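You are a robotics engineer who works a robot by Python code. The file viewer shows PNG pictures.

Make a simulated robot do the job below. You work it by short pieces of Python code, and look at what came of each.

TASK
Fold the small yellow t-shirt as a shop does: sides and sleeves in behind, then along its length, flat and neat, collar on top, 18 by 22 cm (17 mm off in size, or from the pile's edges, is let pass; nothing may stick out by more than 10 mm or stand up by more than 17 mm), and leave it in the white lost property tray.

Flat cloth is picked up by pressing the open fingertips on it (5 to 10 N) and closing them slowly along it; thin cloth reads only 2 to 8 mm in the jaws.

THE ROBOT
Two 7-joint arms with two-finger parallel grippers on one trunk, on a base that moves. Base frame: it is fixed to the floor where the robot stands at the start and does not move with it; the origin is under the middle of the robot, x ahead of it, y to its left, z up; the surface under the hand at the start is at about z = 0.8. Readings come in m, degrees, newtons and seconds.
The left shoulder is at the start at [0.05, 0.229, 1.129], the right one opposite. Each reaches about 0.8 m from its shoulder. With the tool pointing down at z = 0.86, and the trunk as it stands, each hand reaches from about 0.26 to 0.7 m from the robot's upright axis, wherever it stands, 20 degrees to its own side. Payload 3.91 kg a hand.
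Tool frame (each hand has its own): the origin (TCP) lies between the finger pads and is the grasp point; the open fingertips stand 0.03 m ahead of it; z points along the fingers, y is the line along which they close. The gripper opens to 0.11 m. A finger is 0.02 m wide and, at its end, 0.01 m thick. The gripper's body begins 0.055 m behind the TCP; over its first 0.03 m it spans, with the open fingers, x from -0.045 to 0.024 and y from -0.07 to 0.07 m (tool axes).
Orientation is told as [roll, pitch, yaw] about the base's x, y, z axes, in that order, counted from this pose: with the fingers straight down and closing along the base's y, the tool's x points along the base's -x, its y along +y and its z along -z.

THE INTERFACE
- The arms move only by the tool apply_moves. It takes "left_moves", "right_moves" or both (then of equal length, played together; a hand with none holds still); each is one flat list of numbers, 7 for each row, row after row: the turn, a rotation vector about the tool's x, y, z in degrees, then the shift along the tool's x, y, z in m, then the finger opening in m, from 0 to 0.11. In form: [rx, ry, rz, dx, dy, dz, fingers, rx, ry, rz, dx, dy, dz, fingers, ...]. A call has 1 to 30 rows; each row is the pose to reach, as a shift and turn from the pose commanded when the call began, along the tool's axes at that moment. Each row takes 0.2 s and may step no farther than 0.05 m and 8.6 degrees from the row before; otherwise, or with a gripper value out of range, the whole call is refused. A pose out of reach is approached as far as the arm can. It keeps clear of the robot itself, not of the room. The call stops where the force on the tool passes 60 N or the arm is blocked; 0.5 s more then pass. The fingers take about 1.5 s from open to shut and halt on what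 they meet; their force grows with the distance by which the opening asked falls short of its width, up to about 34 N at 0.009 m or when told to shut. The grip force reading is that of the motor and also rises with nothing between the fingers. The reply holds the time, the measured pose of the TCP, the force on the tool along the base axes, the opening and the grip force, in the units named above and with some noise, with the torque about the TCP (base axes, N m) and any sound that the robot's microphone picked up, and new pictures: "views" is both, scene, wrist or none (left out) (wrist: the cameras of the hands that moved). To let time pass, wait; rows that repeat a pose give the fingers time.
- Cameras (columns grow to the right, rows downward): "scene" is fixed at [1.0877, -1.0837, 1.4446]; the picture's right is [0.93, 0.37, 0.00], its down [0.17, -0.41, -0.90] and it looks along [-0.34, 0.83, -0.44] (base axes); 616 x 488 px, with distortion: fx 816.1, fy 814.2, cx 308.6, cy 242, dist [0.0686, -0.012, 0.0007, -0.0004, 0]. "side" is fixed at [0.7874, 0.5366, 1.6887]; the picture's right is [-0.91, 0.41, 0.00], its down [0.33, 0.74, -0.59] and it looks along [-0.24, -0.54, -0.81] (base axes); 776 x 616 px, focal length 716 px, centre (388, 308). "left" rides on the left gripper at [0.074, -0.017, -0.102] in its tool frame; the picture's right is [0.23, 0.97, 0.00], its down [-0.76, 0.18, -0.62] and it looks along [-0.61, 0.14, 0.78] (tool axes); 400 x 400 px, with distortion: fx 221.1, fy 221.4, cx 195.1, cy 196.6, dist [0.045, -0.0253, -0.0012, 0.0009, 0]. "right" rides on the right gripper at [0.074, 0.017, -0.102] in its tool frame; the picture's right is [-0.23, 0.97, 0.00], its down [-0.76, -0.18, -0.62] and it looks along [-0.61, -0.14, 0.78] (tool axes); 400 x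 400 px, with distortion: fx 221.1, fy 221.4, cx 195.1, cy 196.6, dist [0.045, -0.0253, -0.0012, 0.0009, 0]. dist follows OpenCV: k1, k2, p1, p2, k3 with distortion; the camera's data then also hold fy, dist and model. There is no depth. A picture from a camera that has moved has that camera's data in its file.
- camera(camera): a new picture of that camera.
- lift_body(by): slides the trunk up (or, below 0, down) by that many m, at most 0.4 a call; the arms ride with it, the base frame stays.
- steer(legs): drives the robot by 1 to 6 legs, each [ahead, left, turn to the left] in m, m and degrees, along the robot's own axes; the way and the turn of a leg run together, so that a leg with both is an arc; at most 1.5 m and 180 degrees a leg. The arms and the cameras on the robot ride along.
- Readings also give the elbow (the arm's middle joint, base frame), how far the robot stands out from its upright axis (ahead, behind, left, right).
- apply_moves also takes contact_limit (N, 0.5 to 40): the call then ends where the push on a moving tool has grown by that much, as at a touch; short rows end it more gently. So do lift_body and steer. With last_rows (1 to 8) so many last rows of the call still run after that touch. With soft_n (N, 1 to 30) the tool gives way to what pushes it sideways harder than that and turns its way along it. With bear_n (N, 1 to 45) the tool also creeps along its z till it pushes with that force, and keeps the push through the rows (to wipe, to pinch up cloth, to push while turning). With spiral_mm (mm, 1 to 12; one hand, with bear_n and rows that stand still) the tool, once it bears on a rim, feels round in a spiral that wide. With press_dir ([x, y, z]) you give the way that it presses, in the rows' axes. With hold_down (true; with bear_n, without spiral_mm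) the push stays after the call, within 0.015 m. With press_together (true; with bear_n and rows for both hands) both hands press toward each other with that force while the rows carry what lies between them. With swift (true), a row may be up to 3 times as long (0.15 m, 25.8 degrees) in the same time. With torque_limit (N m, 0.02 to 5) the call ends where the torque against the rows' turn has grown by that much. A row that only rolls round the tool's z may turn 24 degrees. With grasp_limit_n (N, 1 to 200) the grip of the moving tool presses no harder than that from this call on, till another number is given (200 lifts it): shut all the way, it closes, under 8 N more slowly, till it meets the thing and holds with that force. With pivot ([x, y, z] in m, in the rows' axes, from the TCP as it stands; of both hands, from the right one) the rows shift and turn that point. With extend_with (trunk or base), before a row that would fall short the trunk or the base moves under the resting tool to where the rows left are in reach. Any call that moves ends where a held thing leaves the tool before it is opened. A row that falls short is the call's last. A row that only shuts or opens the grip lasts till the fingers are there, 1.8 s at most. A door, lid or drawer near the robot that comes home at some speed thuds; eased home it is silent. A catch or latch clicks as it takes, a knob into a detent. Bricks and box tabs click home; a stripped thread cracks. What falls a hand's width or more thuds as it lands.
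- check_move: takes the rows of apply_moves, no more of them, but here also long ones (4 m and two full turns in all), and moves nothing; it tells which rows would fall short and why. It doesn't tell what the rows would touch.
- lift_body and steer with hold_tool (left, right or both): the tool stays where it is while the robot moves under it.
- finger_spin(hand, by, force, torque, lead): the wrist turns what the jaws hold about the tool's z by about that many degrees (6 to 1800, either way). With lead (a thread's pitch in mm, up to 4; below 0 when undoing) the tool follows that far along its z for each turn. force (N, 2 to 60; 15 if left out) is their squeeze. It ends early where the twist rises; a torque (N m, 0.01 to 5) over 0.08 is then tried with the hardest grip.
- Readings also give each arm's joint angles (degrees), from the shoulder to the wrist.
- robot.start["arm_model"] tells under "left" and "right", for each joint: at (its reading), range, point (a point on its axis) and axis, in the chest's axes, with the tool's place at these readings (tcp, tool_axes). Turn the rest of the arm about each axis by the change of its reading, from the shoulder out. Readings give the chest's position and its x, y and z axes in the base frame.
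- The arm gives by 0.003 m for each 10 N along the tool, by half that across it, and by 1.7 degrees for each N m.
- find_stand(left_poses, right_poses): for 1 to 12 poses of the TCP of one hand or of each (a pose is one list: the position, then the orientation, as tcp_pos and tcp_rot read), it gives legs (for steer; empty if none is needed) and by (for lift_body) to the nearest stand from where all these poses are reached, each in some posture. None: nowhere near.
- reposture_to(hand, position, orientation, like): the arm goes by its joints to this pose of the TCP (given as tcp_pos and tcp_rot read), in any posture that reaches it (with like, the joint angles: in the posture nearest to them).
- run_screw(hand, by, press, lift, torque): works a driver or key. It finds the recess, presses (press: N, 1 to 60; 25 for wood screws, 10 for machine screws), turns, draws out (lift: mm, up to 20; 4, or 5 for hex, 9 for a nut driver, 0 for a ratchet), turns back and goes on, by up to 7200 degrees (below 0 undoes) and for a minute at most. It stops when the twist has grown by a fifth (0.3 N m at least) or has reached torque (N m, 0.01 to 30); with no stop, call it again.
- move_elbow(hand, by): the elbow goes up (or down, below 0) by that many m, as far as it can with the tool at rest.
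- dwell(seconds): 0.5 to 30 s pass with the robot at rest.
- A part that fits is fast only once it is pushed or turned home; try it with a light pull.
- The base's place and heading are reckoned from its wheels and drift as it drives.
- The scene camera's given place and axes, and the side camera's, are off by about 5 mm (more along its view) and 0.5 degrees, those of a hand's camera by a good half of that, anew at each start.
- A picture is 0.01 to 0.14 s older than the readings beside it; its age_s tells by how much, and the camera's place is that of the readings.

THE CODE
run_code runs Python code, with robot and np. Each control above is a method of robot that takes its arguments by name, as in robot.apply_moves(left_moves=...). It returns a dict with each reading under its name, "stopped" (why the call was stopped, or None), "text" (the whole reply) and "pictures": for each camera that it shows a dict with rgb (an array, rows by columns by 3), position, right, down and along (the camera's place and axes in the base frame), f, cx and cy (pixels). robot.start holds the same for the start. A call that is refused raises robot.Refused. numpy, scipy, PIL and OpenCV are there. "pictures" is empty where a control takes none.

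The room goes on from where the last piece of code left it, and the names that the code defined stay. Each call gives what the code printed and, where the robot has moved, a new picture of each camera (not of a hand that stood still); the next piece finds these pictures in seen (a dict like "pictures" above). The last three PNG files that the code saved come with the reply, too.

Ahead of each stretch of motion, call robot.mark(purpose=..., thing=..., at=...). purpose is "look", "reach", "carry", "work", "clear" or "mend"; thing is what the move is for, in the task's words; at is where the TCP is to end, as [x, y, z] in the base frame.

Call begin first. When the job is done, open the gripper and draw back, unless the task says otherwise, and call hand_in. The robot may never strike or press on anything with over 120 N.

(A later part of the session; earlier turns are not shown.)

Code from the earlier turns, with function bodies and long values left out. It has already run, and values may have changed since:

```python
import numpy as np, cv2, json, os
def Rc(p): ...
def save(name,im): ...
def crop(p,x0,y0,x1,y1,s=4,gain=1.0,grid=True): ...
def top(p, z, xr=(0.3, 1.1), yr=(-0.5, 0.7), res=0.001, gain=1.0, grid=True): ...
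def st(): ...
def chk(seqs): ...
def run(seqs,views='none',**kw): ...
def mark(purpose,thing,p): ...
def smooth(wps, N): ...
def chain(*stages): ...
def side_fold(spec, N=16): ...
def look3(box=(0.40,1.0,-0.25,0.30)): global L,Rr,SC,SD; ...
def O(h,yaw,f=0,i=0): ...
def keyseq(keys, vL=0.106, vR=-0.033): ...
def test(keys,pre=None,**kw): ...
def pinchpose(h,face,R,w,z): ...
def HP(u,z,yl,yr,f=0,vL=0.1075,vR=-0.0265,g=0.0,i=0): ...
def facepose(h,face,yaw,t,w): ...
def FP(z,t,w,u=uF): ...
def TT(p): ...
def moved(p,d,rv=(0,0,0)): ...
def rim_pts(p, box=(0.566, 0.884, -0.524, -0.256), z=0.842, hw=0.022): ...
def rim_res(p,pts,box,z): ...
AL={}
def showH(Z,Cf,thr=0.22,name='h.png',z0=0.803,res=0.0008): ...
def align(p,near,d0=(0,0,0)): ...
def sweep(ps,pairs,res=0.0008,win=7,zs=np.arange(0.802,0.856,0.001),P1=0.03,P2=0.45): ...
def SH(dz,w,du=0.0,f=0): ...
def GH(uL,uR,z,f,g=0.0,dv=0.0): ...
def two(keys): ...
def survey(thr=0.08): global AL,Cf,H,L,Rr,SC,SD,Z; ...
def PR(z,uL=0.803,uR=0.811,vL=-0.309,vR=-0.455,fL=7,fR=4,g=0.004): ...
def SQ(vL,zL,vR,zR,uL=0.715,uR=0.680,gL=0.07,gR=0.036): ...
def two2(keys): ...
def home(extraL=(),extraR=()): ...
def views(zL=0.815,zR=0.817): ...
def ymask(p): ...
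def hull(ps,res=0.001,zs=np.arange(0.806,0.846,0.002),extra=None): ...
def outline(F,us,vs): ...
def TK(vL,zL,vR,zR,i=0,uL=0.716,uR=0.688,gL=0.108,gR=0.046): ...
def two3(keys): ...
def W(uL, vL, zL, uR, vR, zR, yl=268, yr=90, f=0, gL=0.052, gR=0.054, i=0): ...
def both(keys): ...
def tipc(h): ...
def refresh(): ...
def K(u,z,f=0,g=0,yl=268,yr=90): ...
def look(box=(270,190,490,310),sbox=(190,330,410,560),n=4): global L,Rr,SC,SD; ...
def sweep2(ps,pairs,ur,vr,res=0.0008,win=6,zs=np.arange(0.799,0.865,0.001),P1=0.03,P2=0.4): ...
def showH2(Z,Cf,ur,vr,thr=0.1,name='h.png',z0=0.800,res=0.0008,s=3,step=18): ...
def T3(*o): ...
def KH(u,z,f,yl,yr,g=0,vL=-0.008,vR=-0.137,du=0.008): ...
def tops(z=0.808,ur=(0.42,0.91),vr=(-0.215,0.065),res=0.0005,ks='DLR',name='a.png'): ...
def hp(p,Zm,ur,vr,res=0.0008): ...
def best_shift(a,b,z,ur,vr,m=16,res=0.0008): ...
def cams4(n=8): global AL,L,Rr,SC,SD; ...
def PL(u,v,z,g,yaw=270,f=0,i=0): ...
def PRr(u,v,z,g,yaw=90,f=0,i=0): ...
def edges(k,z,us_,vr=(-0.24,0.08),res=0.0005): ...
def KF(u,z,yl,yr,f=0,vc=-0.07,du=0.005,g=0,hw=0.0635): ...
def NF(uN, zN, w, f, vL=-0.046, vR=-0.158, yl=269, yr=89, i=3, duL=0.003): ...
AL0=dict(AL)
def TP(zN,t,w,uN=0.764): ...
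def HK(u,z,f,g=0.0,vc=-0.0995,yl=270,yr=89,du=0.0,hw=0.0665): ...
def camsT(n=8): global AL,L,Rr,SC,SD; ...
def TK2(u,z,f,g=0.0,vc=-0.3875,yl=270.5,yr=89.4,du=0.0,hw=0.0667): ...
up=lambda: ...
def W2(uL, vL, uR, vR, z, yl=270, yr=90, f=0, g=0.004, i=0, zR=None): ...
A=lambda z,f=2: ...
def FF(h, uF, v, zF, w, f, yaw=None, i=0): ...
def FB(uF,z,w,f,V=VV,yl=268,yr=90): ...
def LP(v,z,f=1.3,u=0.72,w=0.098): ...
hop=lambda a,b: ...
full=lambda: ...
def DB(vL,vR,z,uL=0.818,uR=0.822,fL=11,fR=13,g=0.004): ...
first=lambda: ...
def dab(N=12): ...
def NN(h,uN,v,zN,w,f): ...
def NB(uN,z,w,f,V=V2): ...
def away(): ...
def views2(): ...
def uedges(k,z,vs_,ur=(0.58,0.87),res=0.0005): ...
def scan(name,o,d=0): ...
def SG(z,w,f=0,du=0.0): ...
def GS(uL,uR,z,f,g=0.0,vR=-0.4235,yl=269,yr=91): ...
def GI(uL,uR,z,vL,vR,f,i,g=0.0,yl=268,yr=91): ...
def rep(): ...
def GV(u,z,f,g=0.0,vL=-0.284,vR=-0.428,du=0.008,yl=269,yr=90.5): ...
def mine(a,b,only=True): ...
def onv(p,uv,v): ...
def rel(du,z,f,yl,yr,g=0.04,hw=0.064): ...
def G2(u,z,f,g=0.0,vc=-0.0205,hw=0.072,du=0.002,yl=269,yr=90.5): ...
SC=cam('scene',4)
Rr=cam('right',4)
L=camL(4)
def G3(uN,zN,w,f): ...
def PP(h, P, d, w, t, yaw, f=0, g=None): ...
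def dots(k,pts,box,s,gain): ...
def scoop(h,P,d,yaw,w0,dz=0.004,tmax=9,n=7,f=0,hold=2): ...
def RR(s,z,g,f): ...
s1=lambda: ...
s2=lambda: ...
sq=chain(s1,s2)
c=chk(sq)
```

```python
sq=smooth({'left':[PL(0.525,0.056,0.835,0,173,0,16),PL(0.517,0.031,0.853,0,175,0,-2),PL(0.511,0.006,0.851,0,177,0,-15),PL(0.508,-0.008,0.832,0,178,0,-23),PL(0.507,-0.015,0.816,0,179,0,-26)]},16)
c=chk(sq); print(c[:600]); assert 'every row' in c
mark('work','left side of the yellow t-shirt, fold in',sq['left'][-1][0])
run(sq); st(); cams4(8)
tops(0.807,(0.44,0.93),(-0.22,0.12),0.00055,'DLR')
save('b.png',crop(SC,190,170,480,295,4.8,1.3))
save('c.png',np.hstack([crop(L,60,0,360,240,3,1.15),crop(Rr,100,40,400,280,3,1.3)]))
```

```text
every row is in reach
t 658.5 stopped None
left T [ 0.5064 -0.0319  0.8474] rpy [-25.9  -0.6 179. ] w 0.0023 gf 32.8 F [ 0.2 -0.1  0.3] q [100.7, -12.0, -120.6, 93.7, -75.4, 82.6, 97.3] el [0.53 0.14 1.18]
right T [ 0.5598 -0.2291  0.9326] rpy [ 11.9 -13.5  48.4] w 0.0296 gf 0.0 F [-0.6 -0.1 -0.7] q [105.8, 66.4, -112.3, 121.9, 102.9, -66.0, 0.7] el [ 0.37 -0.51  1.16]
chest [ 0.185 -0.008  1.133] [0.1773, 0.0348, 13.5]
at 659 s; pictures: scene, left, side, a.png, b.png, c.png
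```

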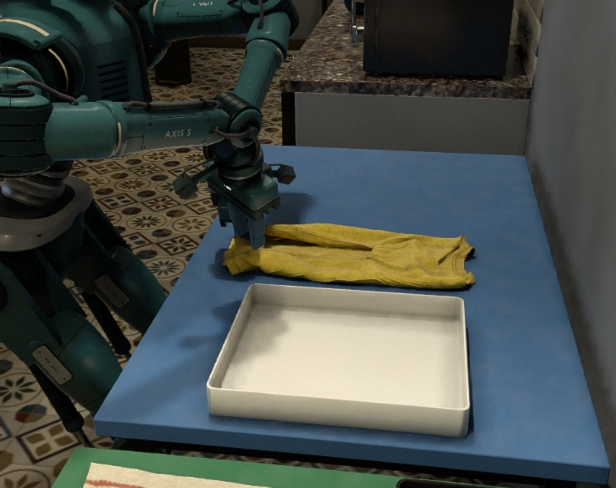

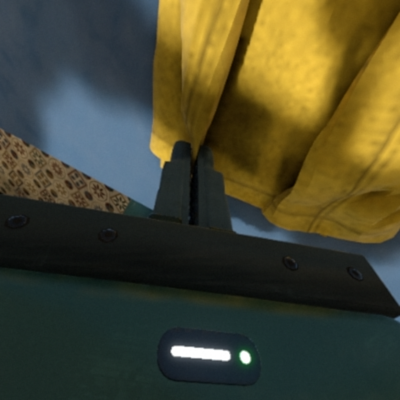

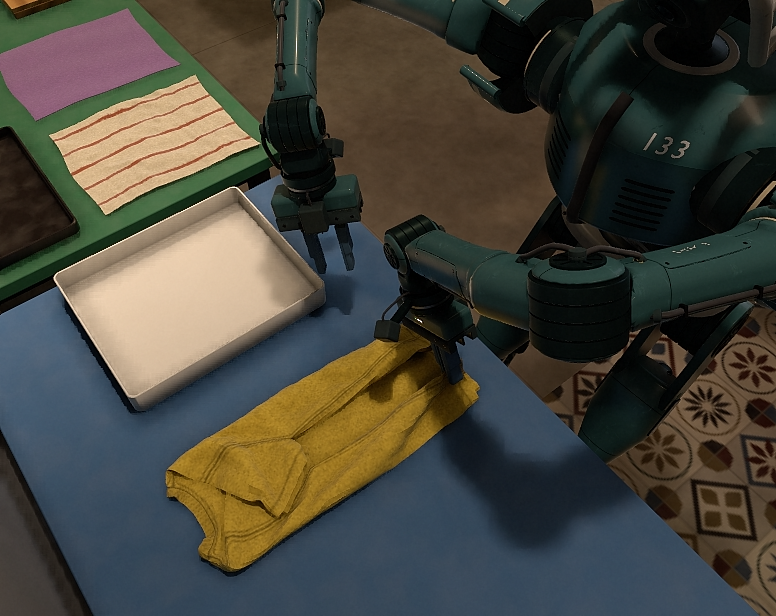

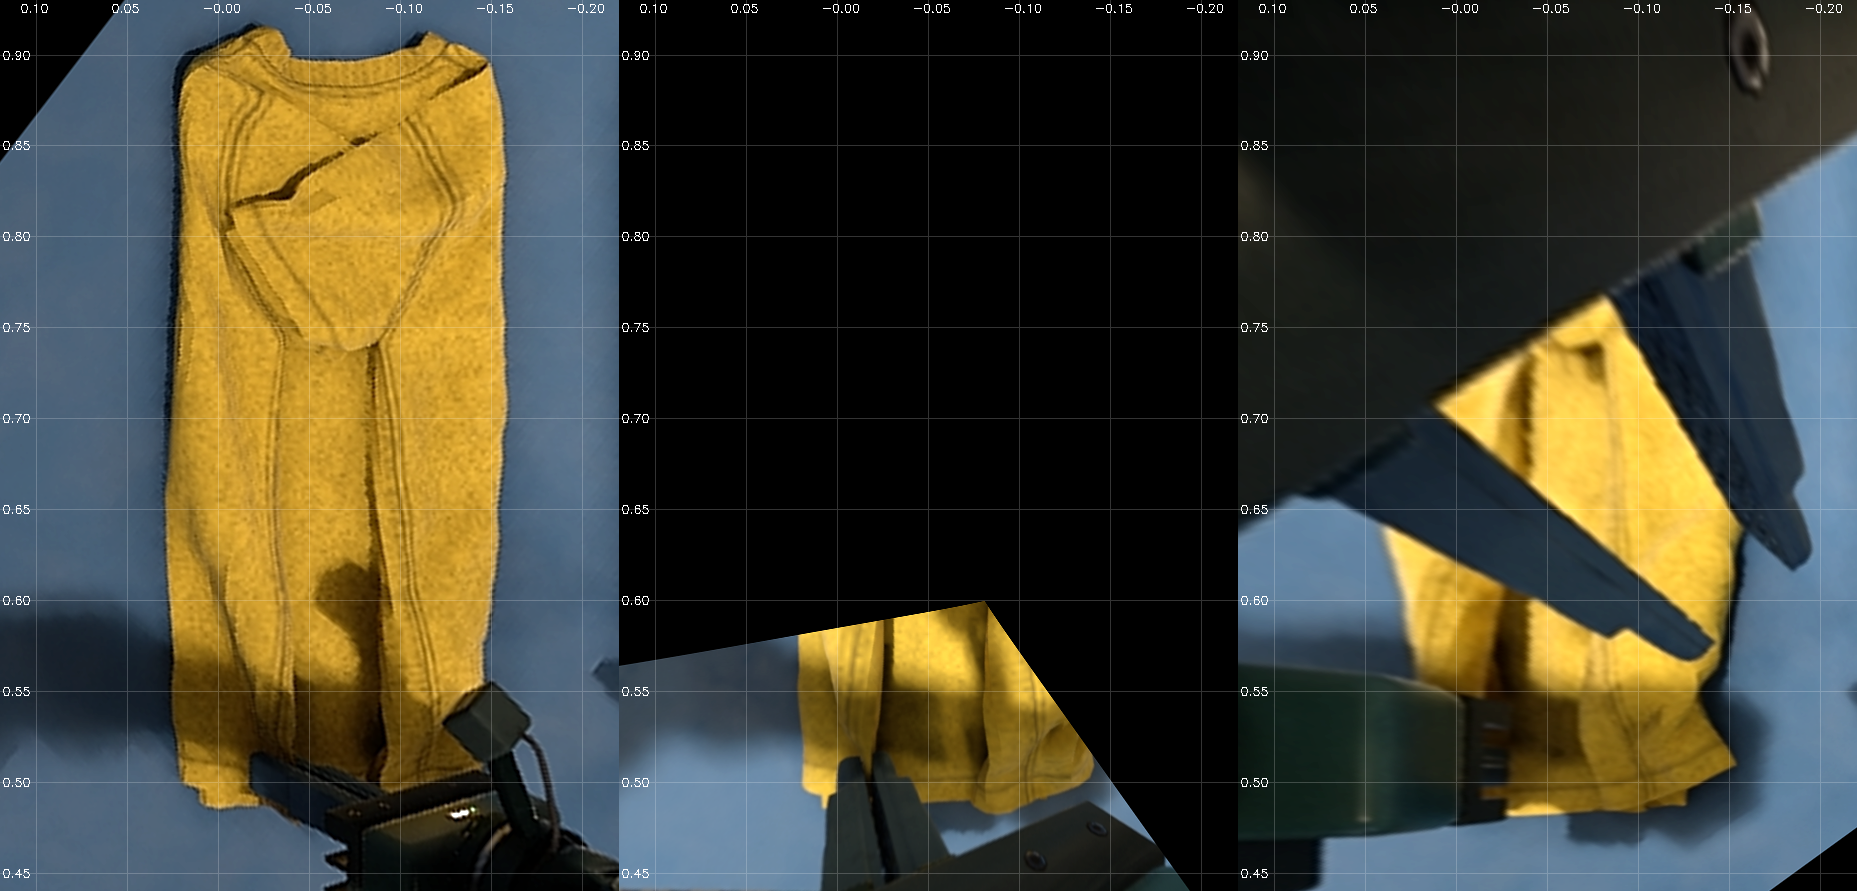

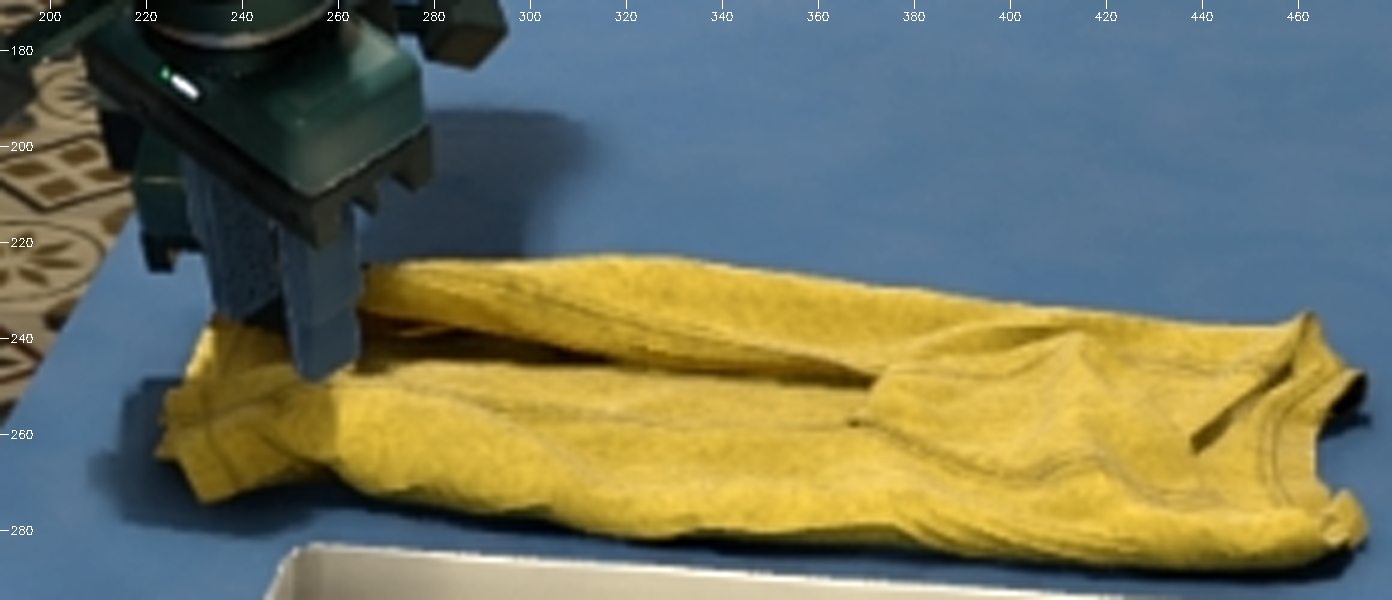

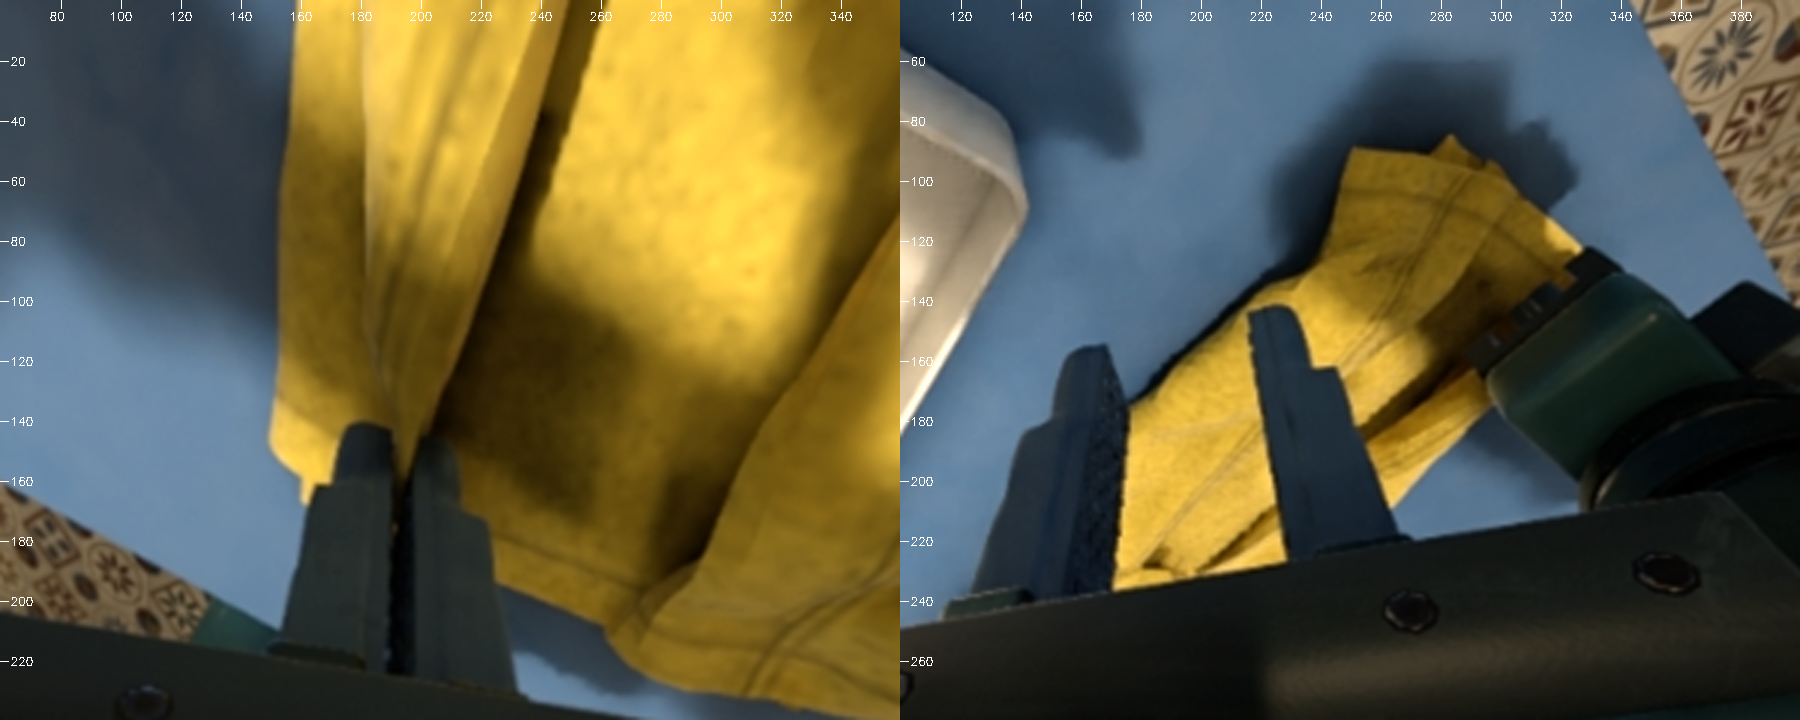

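```python
cur=dict(AL)
ims=[top(AL0[k],0.812,(0.58,0.86),(-0.22,0.02),0.0004,g) for k,g in (('D',1.35),('L',1.15),('R',1.4))]
save('a.png',np.hstack(ims))
AL=AL0
for k in 'DLRC': print(k,edges(k,0.812,np.arange(0.62,0.83,0.03),(-0.22,0.03)))
AL=cur
for k in 'DC': print('now',k,edges(k,0.808,np.arange(0.51,0.90,0.03),(-0.20,0.07)))
```

```text
D [(0.62, -0.008, -0.104, 0.096), (0.65, -0.005, -0.034, 0.029), (0.68, -0.006, -0.099, 0.093), (0.71, -0.007, -0.102, 0.095), (0.74, -0.008, -0.103, 0.096), (0.77, -0.009, -0.191, 0.182), (0.8, -0.019, -0.184, 0.165)]
L [(0.62, -0.014, -0.109, 0.095), (0.65, -0.006, -0.183, 0.177), (0.68, -0.008, -0.187, 0.179), (0.71, -0.009, -0.191, 0.182), (0.74, -0.01, -0.194, 0.185), (0.77, -0.014, -0.2, 0.186), (0.8, -0.023, -0.197, 0.174)]
R [(0.62, -0.086, -0.186, 0.1), (0.65, -0.01, -0.195, 0.185), (0.68, -0.006, -0.193, 0.187), (0.71, -0.003, -0.189, 0.186), (0.74, -0.009, -0.188, 0.179), (0.77, -0.01, -0.187, 0.177), (0.8, -0.016, -0.175, 0.16)]
C [(0.62, -0.003, -0.182, 0.179), (0.65, 0.014, -0.187, 0.201), (0.68, 0.014, -0.186, 0.2), (0.71, 0.013, -0.189, 0.202), (0.74, 0.001, -0.191, 0.192), (0.77, 0.005, -0.187, 0.192), (0.8, -0.019, -0.186, 0.167)]
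now D [(0.51, 0.021, -0.144, 0.165), (0.54, 0.026, -0.134, 0.16), (0.57, 0.026, -0.144, 0.171), (0.6, 0.027, -0.149, 0.176), (0.63, 0.029, -0.153, 0.182), (0.66, 0.029, -0.153, 0.182), (0.69, 0.026, -0.155, 0.182), (0.72, 0.025, -0.157, 0.183), (0.75, 0.023, -0.156, 0.18), (0.78, 0.022, -0.155, 0.177), (0.81, 0.021, -0.155, 0.176), (0.84, 0.022, -0.156, 0.178), (0.87, 0.022, -0.155, 0.177), (0.9, 0.009, -0.143, 0.152)]
now C [(0.51, -0.022, -0.146, 0.124), (0.54, 0.033, -0.144, 0.177), (0.57, 0.046, -0.147, 0.193), (0.6, 0.046, -0.153, 0.199), (0.63, 0.054, -0.156, 0.21), (0.66, 0.054, -0.165, 0.219), (0.69, 0.049, -0.164, 0.214), (0.72, 0.045, -0.16, 0.205), (0.75, 0.04, -0.159, 0.199), (0.78, 0.032, -0.162, 0.195), (0.81, 0.031, -0.161, 0.193), (0.84, 0.027, -0.164, 0.191), (0.87, 0.023, -0.159, 0.182), (0.9, 0.026, -0.144, 0.171)]
at 659 s; pictures: a.png
```

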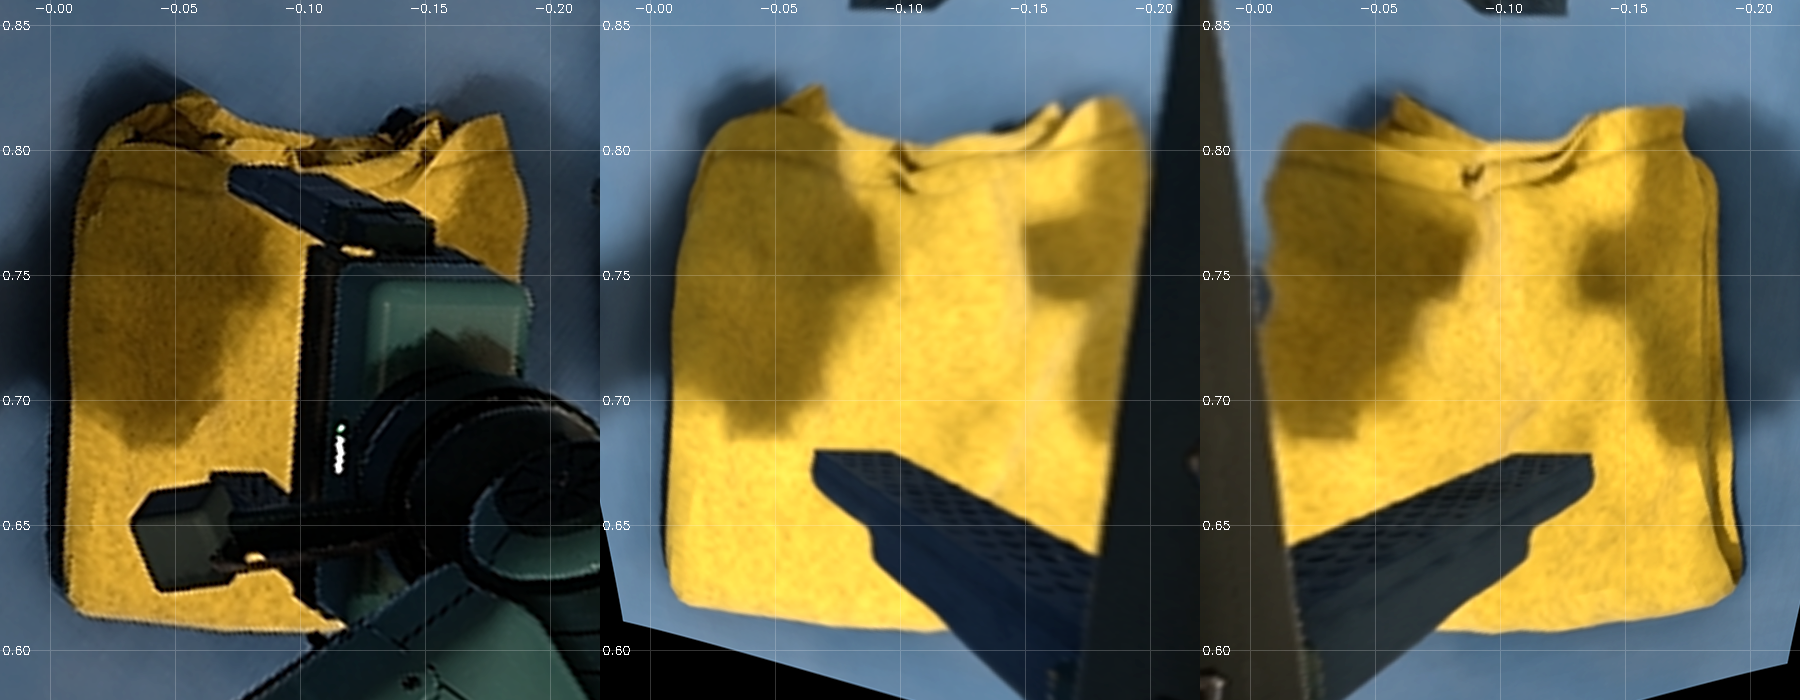

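```python
s1=lambda: {'left':[PL(0.506,-0.018,0.815,0,179,0,-25),PL(0.506,-0.0145,0.817,0.012,179,0,-24),PL(0.506,-0.015,0.817,0.018,179,0,-22),PL(0.506,-0.024,0.816,0.02,179,0,-18),PL(0.506,-0.035,0.814,0.02,179,0,-13),PL(0.506,-0.046,0.813,0.02,179,0,-8),PL(0.506,-0.05,0.818,0.02,179,0,-4)]}
s2=lambda: smooth({'left':[PL(0.512,-0.052,0.848,0.03,179,0,-1),PL(0.58,-0.058,0.868,0.07,179),PL(0.64,-0.062,0.85,0.10,179)]},11)
sq=chain(s1,s2)
c=chk(sq); print(c[:600]); assert 'every row' in c
mark('reach','side flaps of the yellow t-shirt',sq['left'][-1][0])
run(sq); st(); cams4(8)
tops(0.807,(0.44,0.93),(-0.22,0.12),0.00055,'DLR')
save('b.png',crop(SC,190,170,480,295,4.8,1.3))
save('c.png',np.hstack([crop(L,0,0,400,240,2.6,1.15),crop(Rr,100,40,400,280,2.6,1.3)]))
```

```text
every row is in reach
t 663.0 stopped None
left T [ 0.6398 -0.0657  0.8838] rpy [-1.000e-01 -4.000e-01  1.788e+02] w 0.101 gf 0.0 F [-0.3 -0.5 -0.1] q [97.4, 0.5, -111.1, 77.7, -77.3, 71.5, 72.7] el [0.54 0.2  1.17]
right T [ 0.5598 -0.2292  0.9325] rpy [ 11.9 -13.5  48.4] w 0.0296 gf 0.0 F [-0.6 -0.1 -0.6] q [105.8, 66.4, -112.3, 121.9, 102.9, -66.0, 0.7] el [ 0.37 -0.51  1.16]
chest [ 0.184 -0.009  1.133] [0.1773, 0.0348, 13.5]
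at 663 s; pictures: scene, left, side, a.png, b.png, c.png
```

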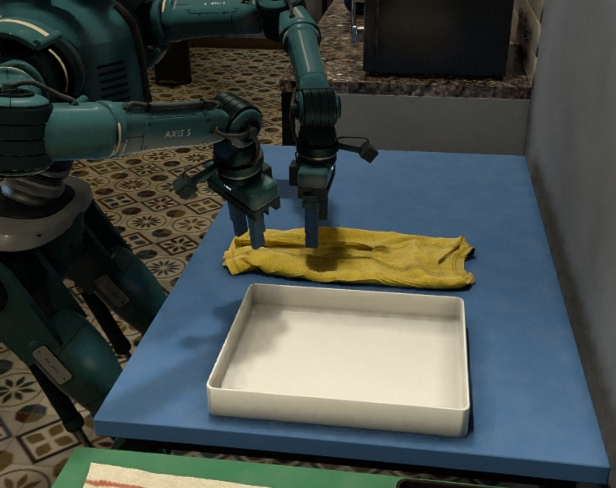

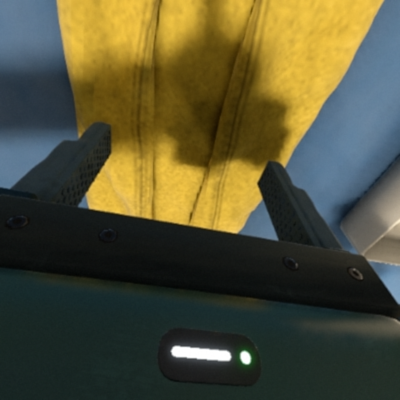

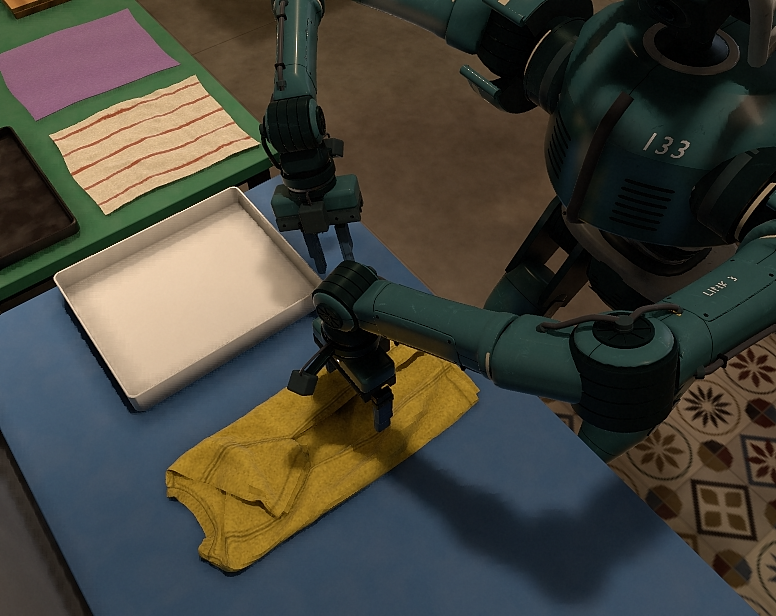

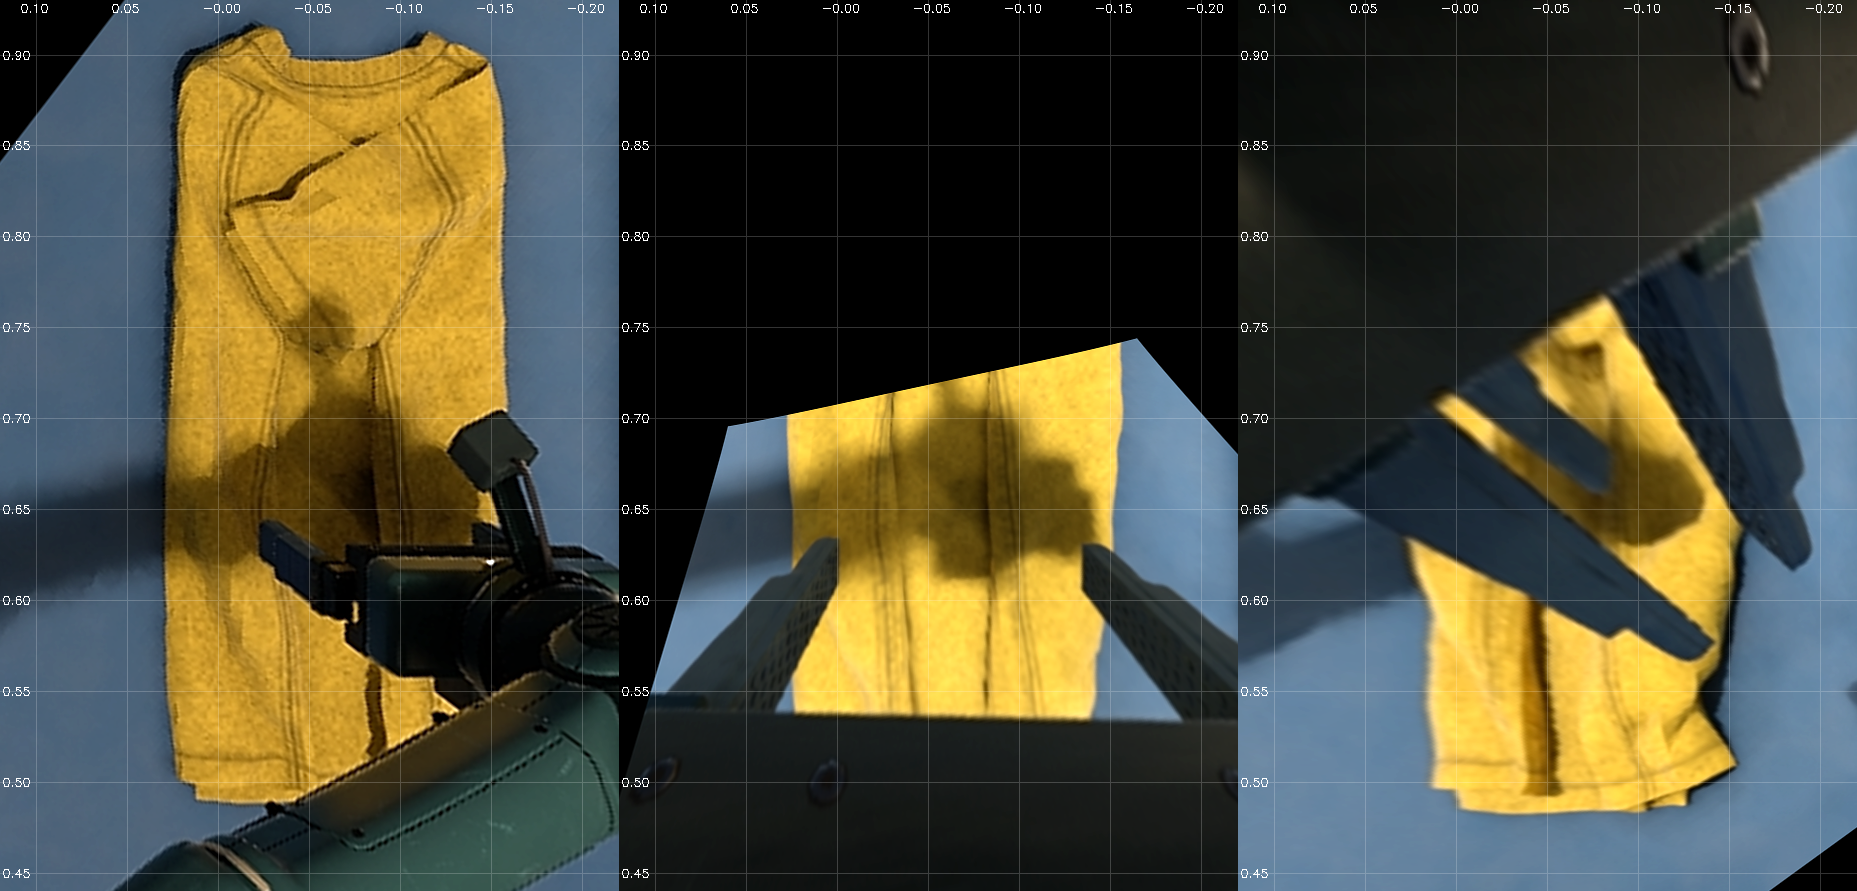

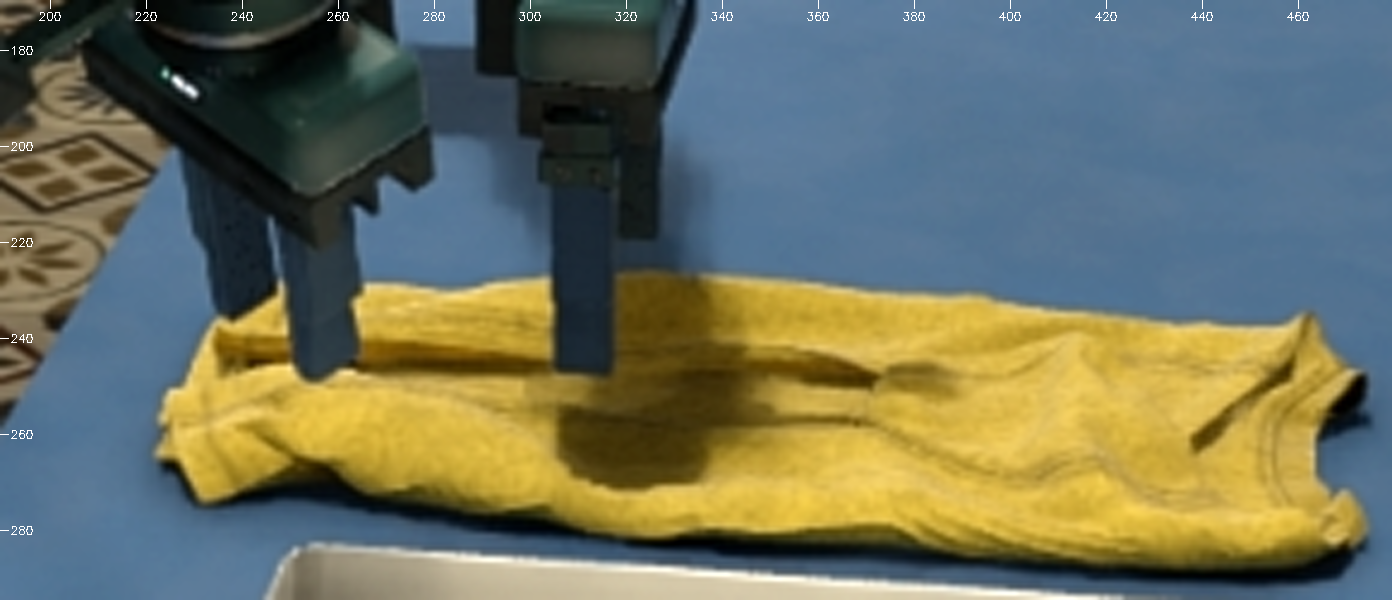

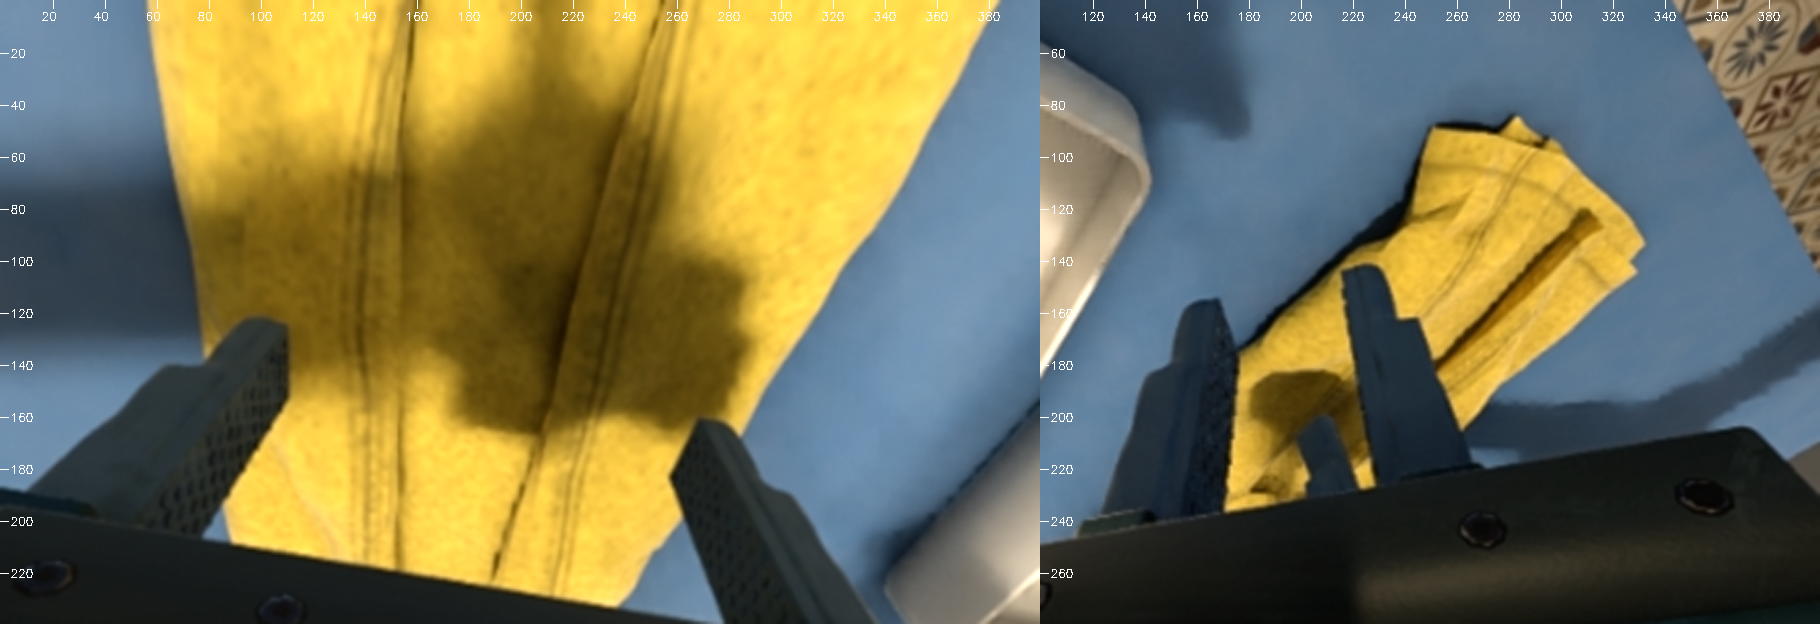

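```python
sq=smooth({'left':[PL(0.652,-0.062,0.83,0.104,179),PL(0.655,-0.062,0.8075,0.104,179)]},6)
mark('work','side flaps of the yellow t-shirt, draw them in',sq['left'][-1][0])
run(sq); st(); cams4(4); A1=dict(AL)
run({'left':[PL(0.655,-0.062,0.8075,g,179) for g in (0.098,0.092,0.086,0.08,0.074,0.074)]}); st(); cams4(6)
save('a.png',np.hstack([top(A['L'],0.807,(0.56,0.73),(-0.18,0.05),0.0003,1.3) for A in (A1,AL)]))
save('b.png',np.vstack([crop(A['C'],210,200,420,295,5.5,1.3) for A in (A1,AL)]))
save('c.png',np.hstack([top(A['D'],0.807,(0.47,0.80),(-0.18,0.05),0.0004,1.35) for A in (A1,AL)]))
```

```text
t 664.5 stopped None
left T [ 0.6552 -0.0661  0.8411] rpy [-1.000e-01 -3.000e-01  1.789e+02] w 0.1041 gf 0.0 F [-0.6 -0.9  0.3] q [92.2, -1.7, -113.4, 71.2, -79.6, 68.9, 69.5] el [0.54 0.19 1.14]
right T [ 0.5598 -0.2292  0.9326] rpy [ 11.9 -13.5  48.4] w 0.0296 gf 0.1 F [-0.5 -0.1 -0.7] q [105.8, 66.4, -112.3, 121.9, 102.8, -66.0, 0.7] el [ 0.37 -0.51  1.16]
chest [ 0.184 -0.009  1.133] [0.1773, 0.0348, 13.5]
t 667.0 stopped None
left T [ 0.655  -0.0656  0.8419] rpy [  0.   -0.2 178.8] w 0.0741 gf 0.2 F [-0.2 -0.8  0.1] q [92.4, -1.4, -113.4, 71.6, -79.6, 68.8, 69.6] el [0.54 0.19 1.14]
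right T [ 0.5598 -0.2292  0.9325] rpy [ 11.9 -13.5  48.4] w 0.0296 gf 0.0 F [-0.6  0.  -0.7] q [105.8, 66.4, -112.3, 121.9, 102.9, -66.0, 0.7] el [ 0.37 -0.51  1.16]
chest [ 0.184 -0.009  1.133] [0.1773, 0.0348, 13.5]
at 667 s; pictures: scene, left, side, a.png, b.png, c.png
```

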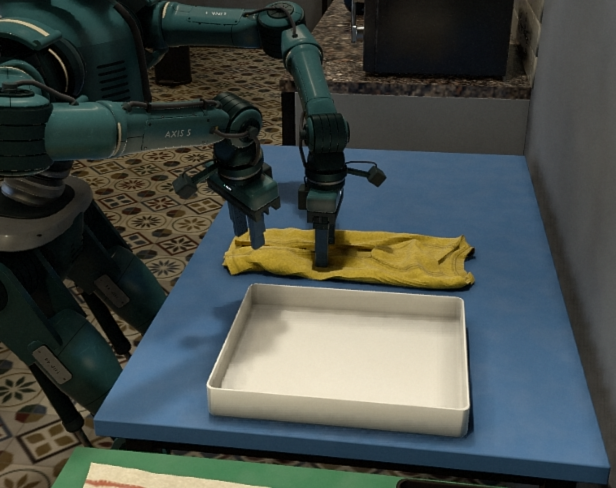

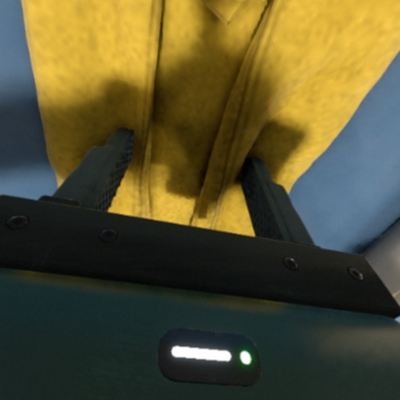

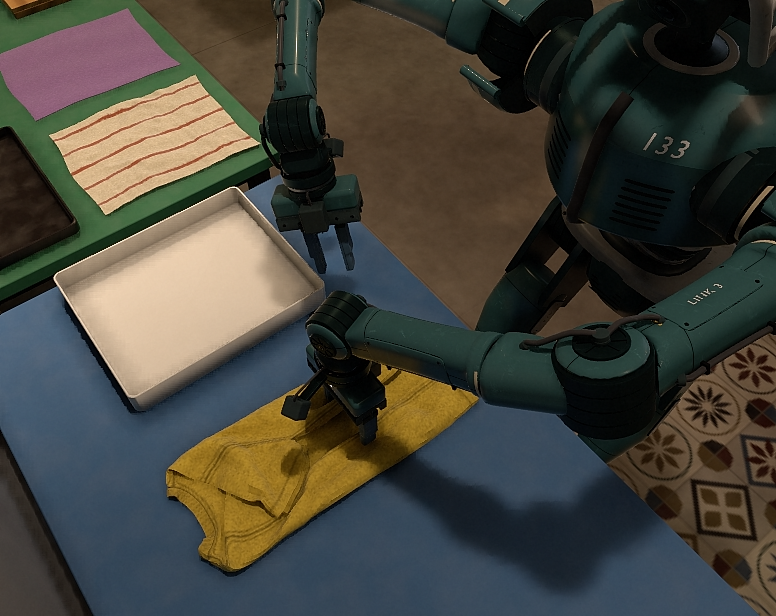

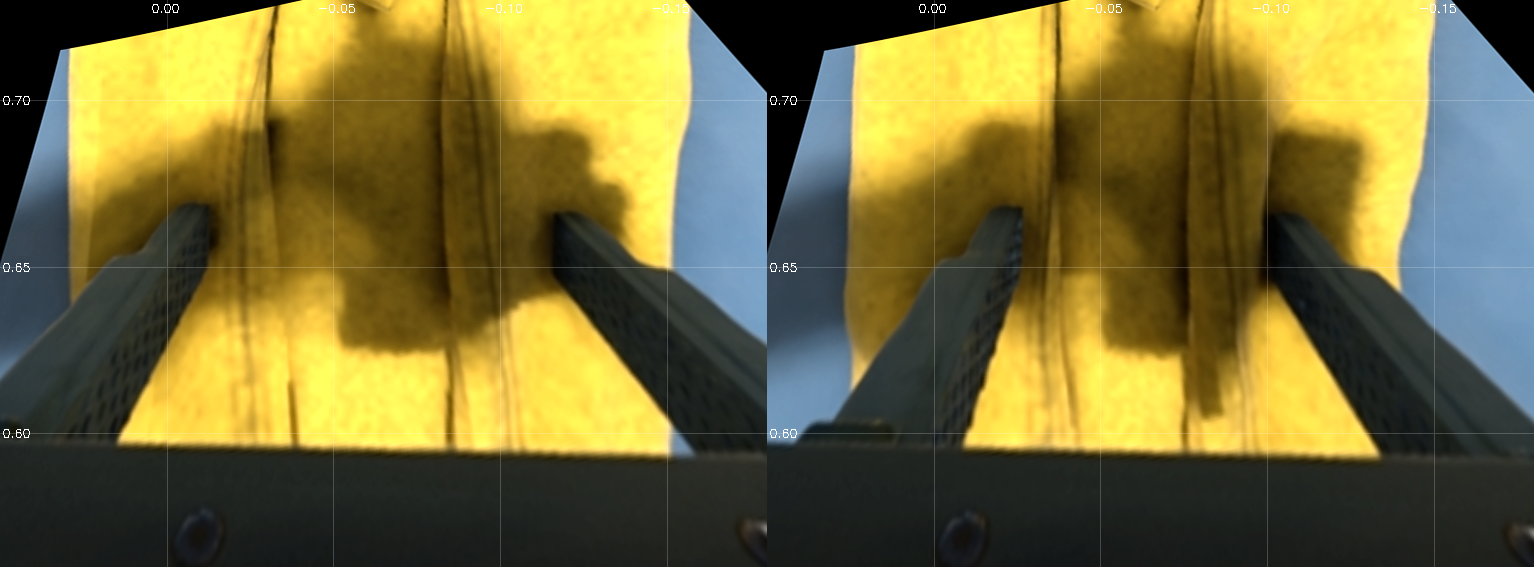

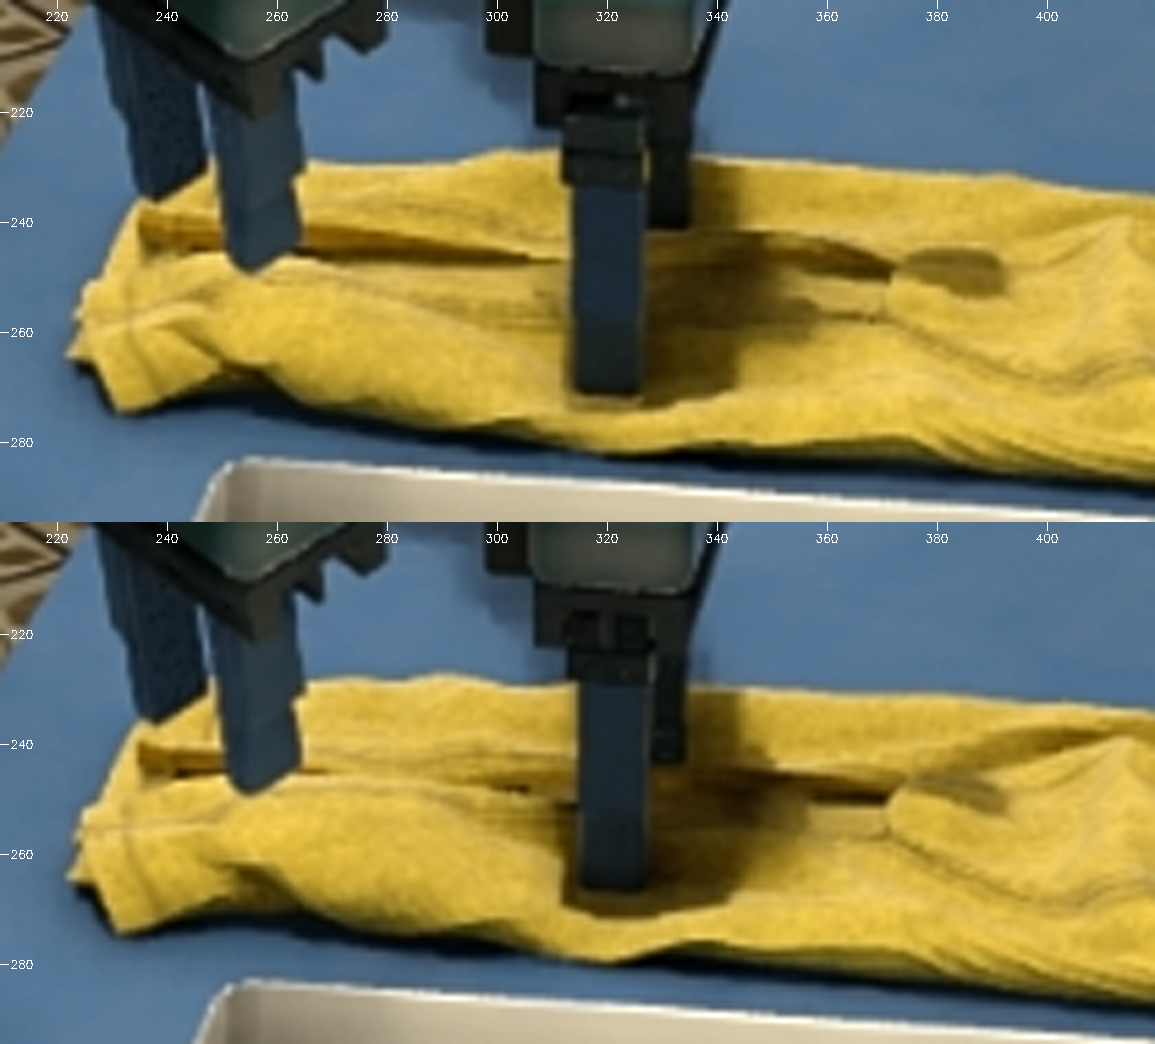

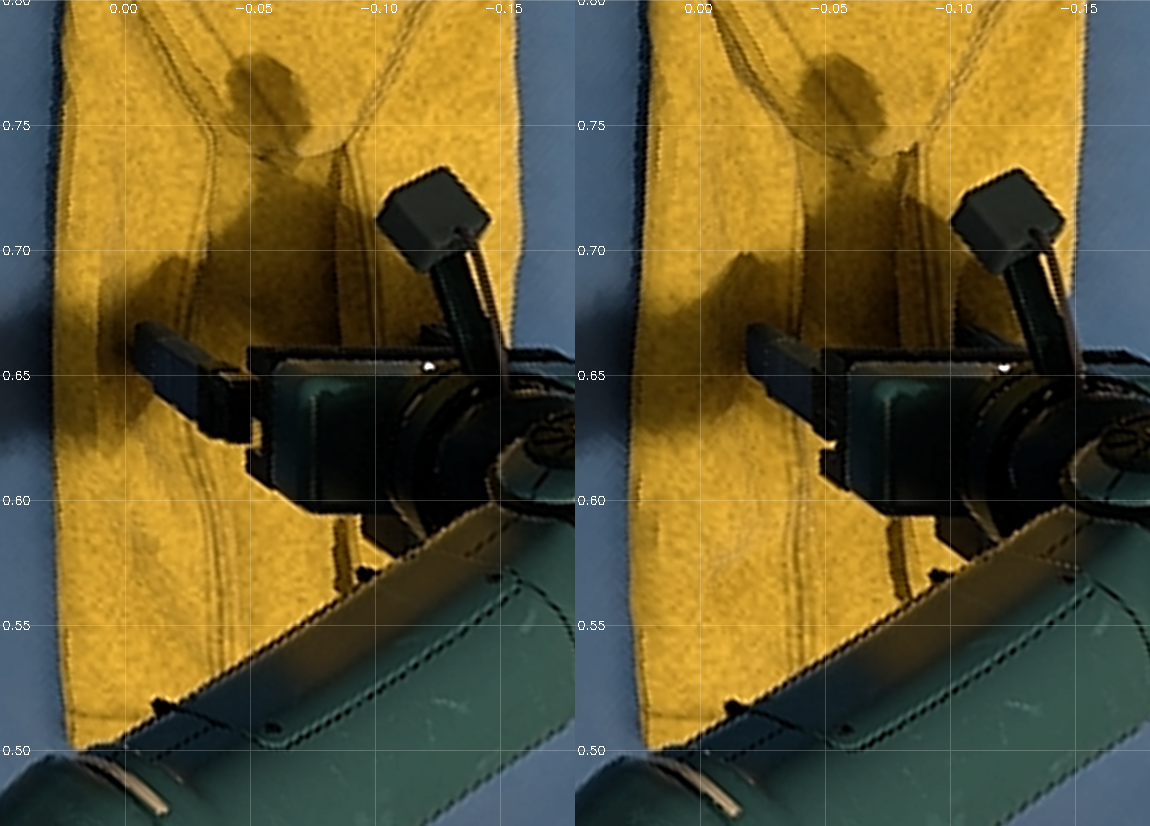

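```python
run({'left':[PL(0.655,-0.062,0.8075,0.068,179),PL(0.655,-0.062,0.8085,0.067,179),PL(0.655,-0.062,0.818,0.067,179)]})
def FB2(uF,z,w,f,vL,vR,yl=269,yr=89):
    return (FF('left',uF,vL-0.0035,z+0.0055,w,f,yl),FF('right',uF,vR,z,w,f,yr))
a=FB2(0.742,0.85,0.012,0,0.014,-0.141)
sq=smooth({'left':[PL(0.66,-0.055,0.85,0.06,188),PL(0.70,-0.005,0.868,0.03,240),a[0]],
           'right':[PRr(0.60,-0.215,0.90,0.028,56,0,15),PRr(0.69,-0.175,0.88,0.018,78,0,6),a[1]]},15)
c=chk(sq); print(c[:600]); assert 'every row' in c
mark('reach','side folds of the yellow t-shirt',sq['right'][-1][0])
run(sq); st(); cams4(8)
tops(0.807,(0.47,0.93),(-0.20,0.07),0.00046,'DLR')
save('b.png',crop(SC,190,170,480,295,4.8,1.3))
for k in 'DLR': print(k,edges(k,0.808,np.arange(0.51,0.90,0.03),(-0.20,0.07)))
```

```text
every row is in reach
Traceback (most recent call last):
  File "code268", line 9, in <module>
    run(sq); st(); cams4(8)
    ~~~^^^^
  File "code6", line 54, in run
    r=upd(robot.apply_moves(**a,**kw)); LOG.append(r['text'])
          ~~~~~~~~~~~~~~~~~^^^^^^^^^^
Refused: row 7 steps farther than a row can; nothing moved
at 673 s; pictures: scene, left, side
```

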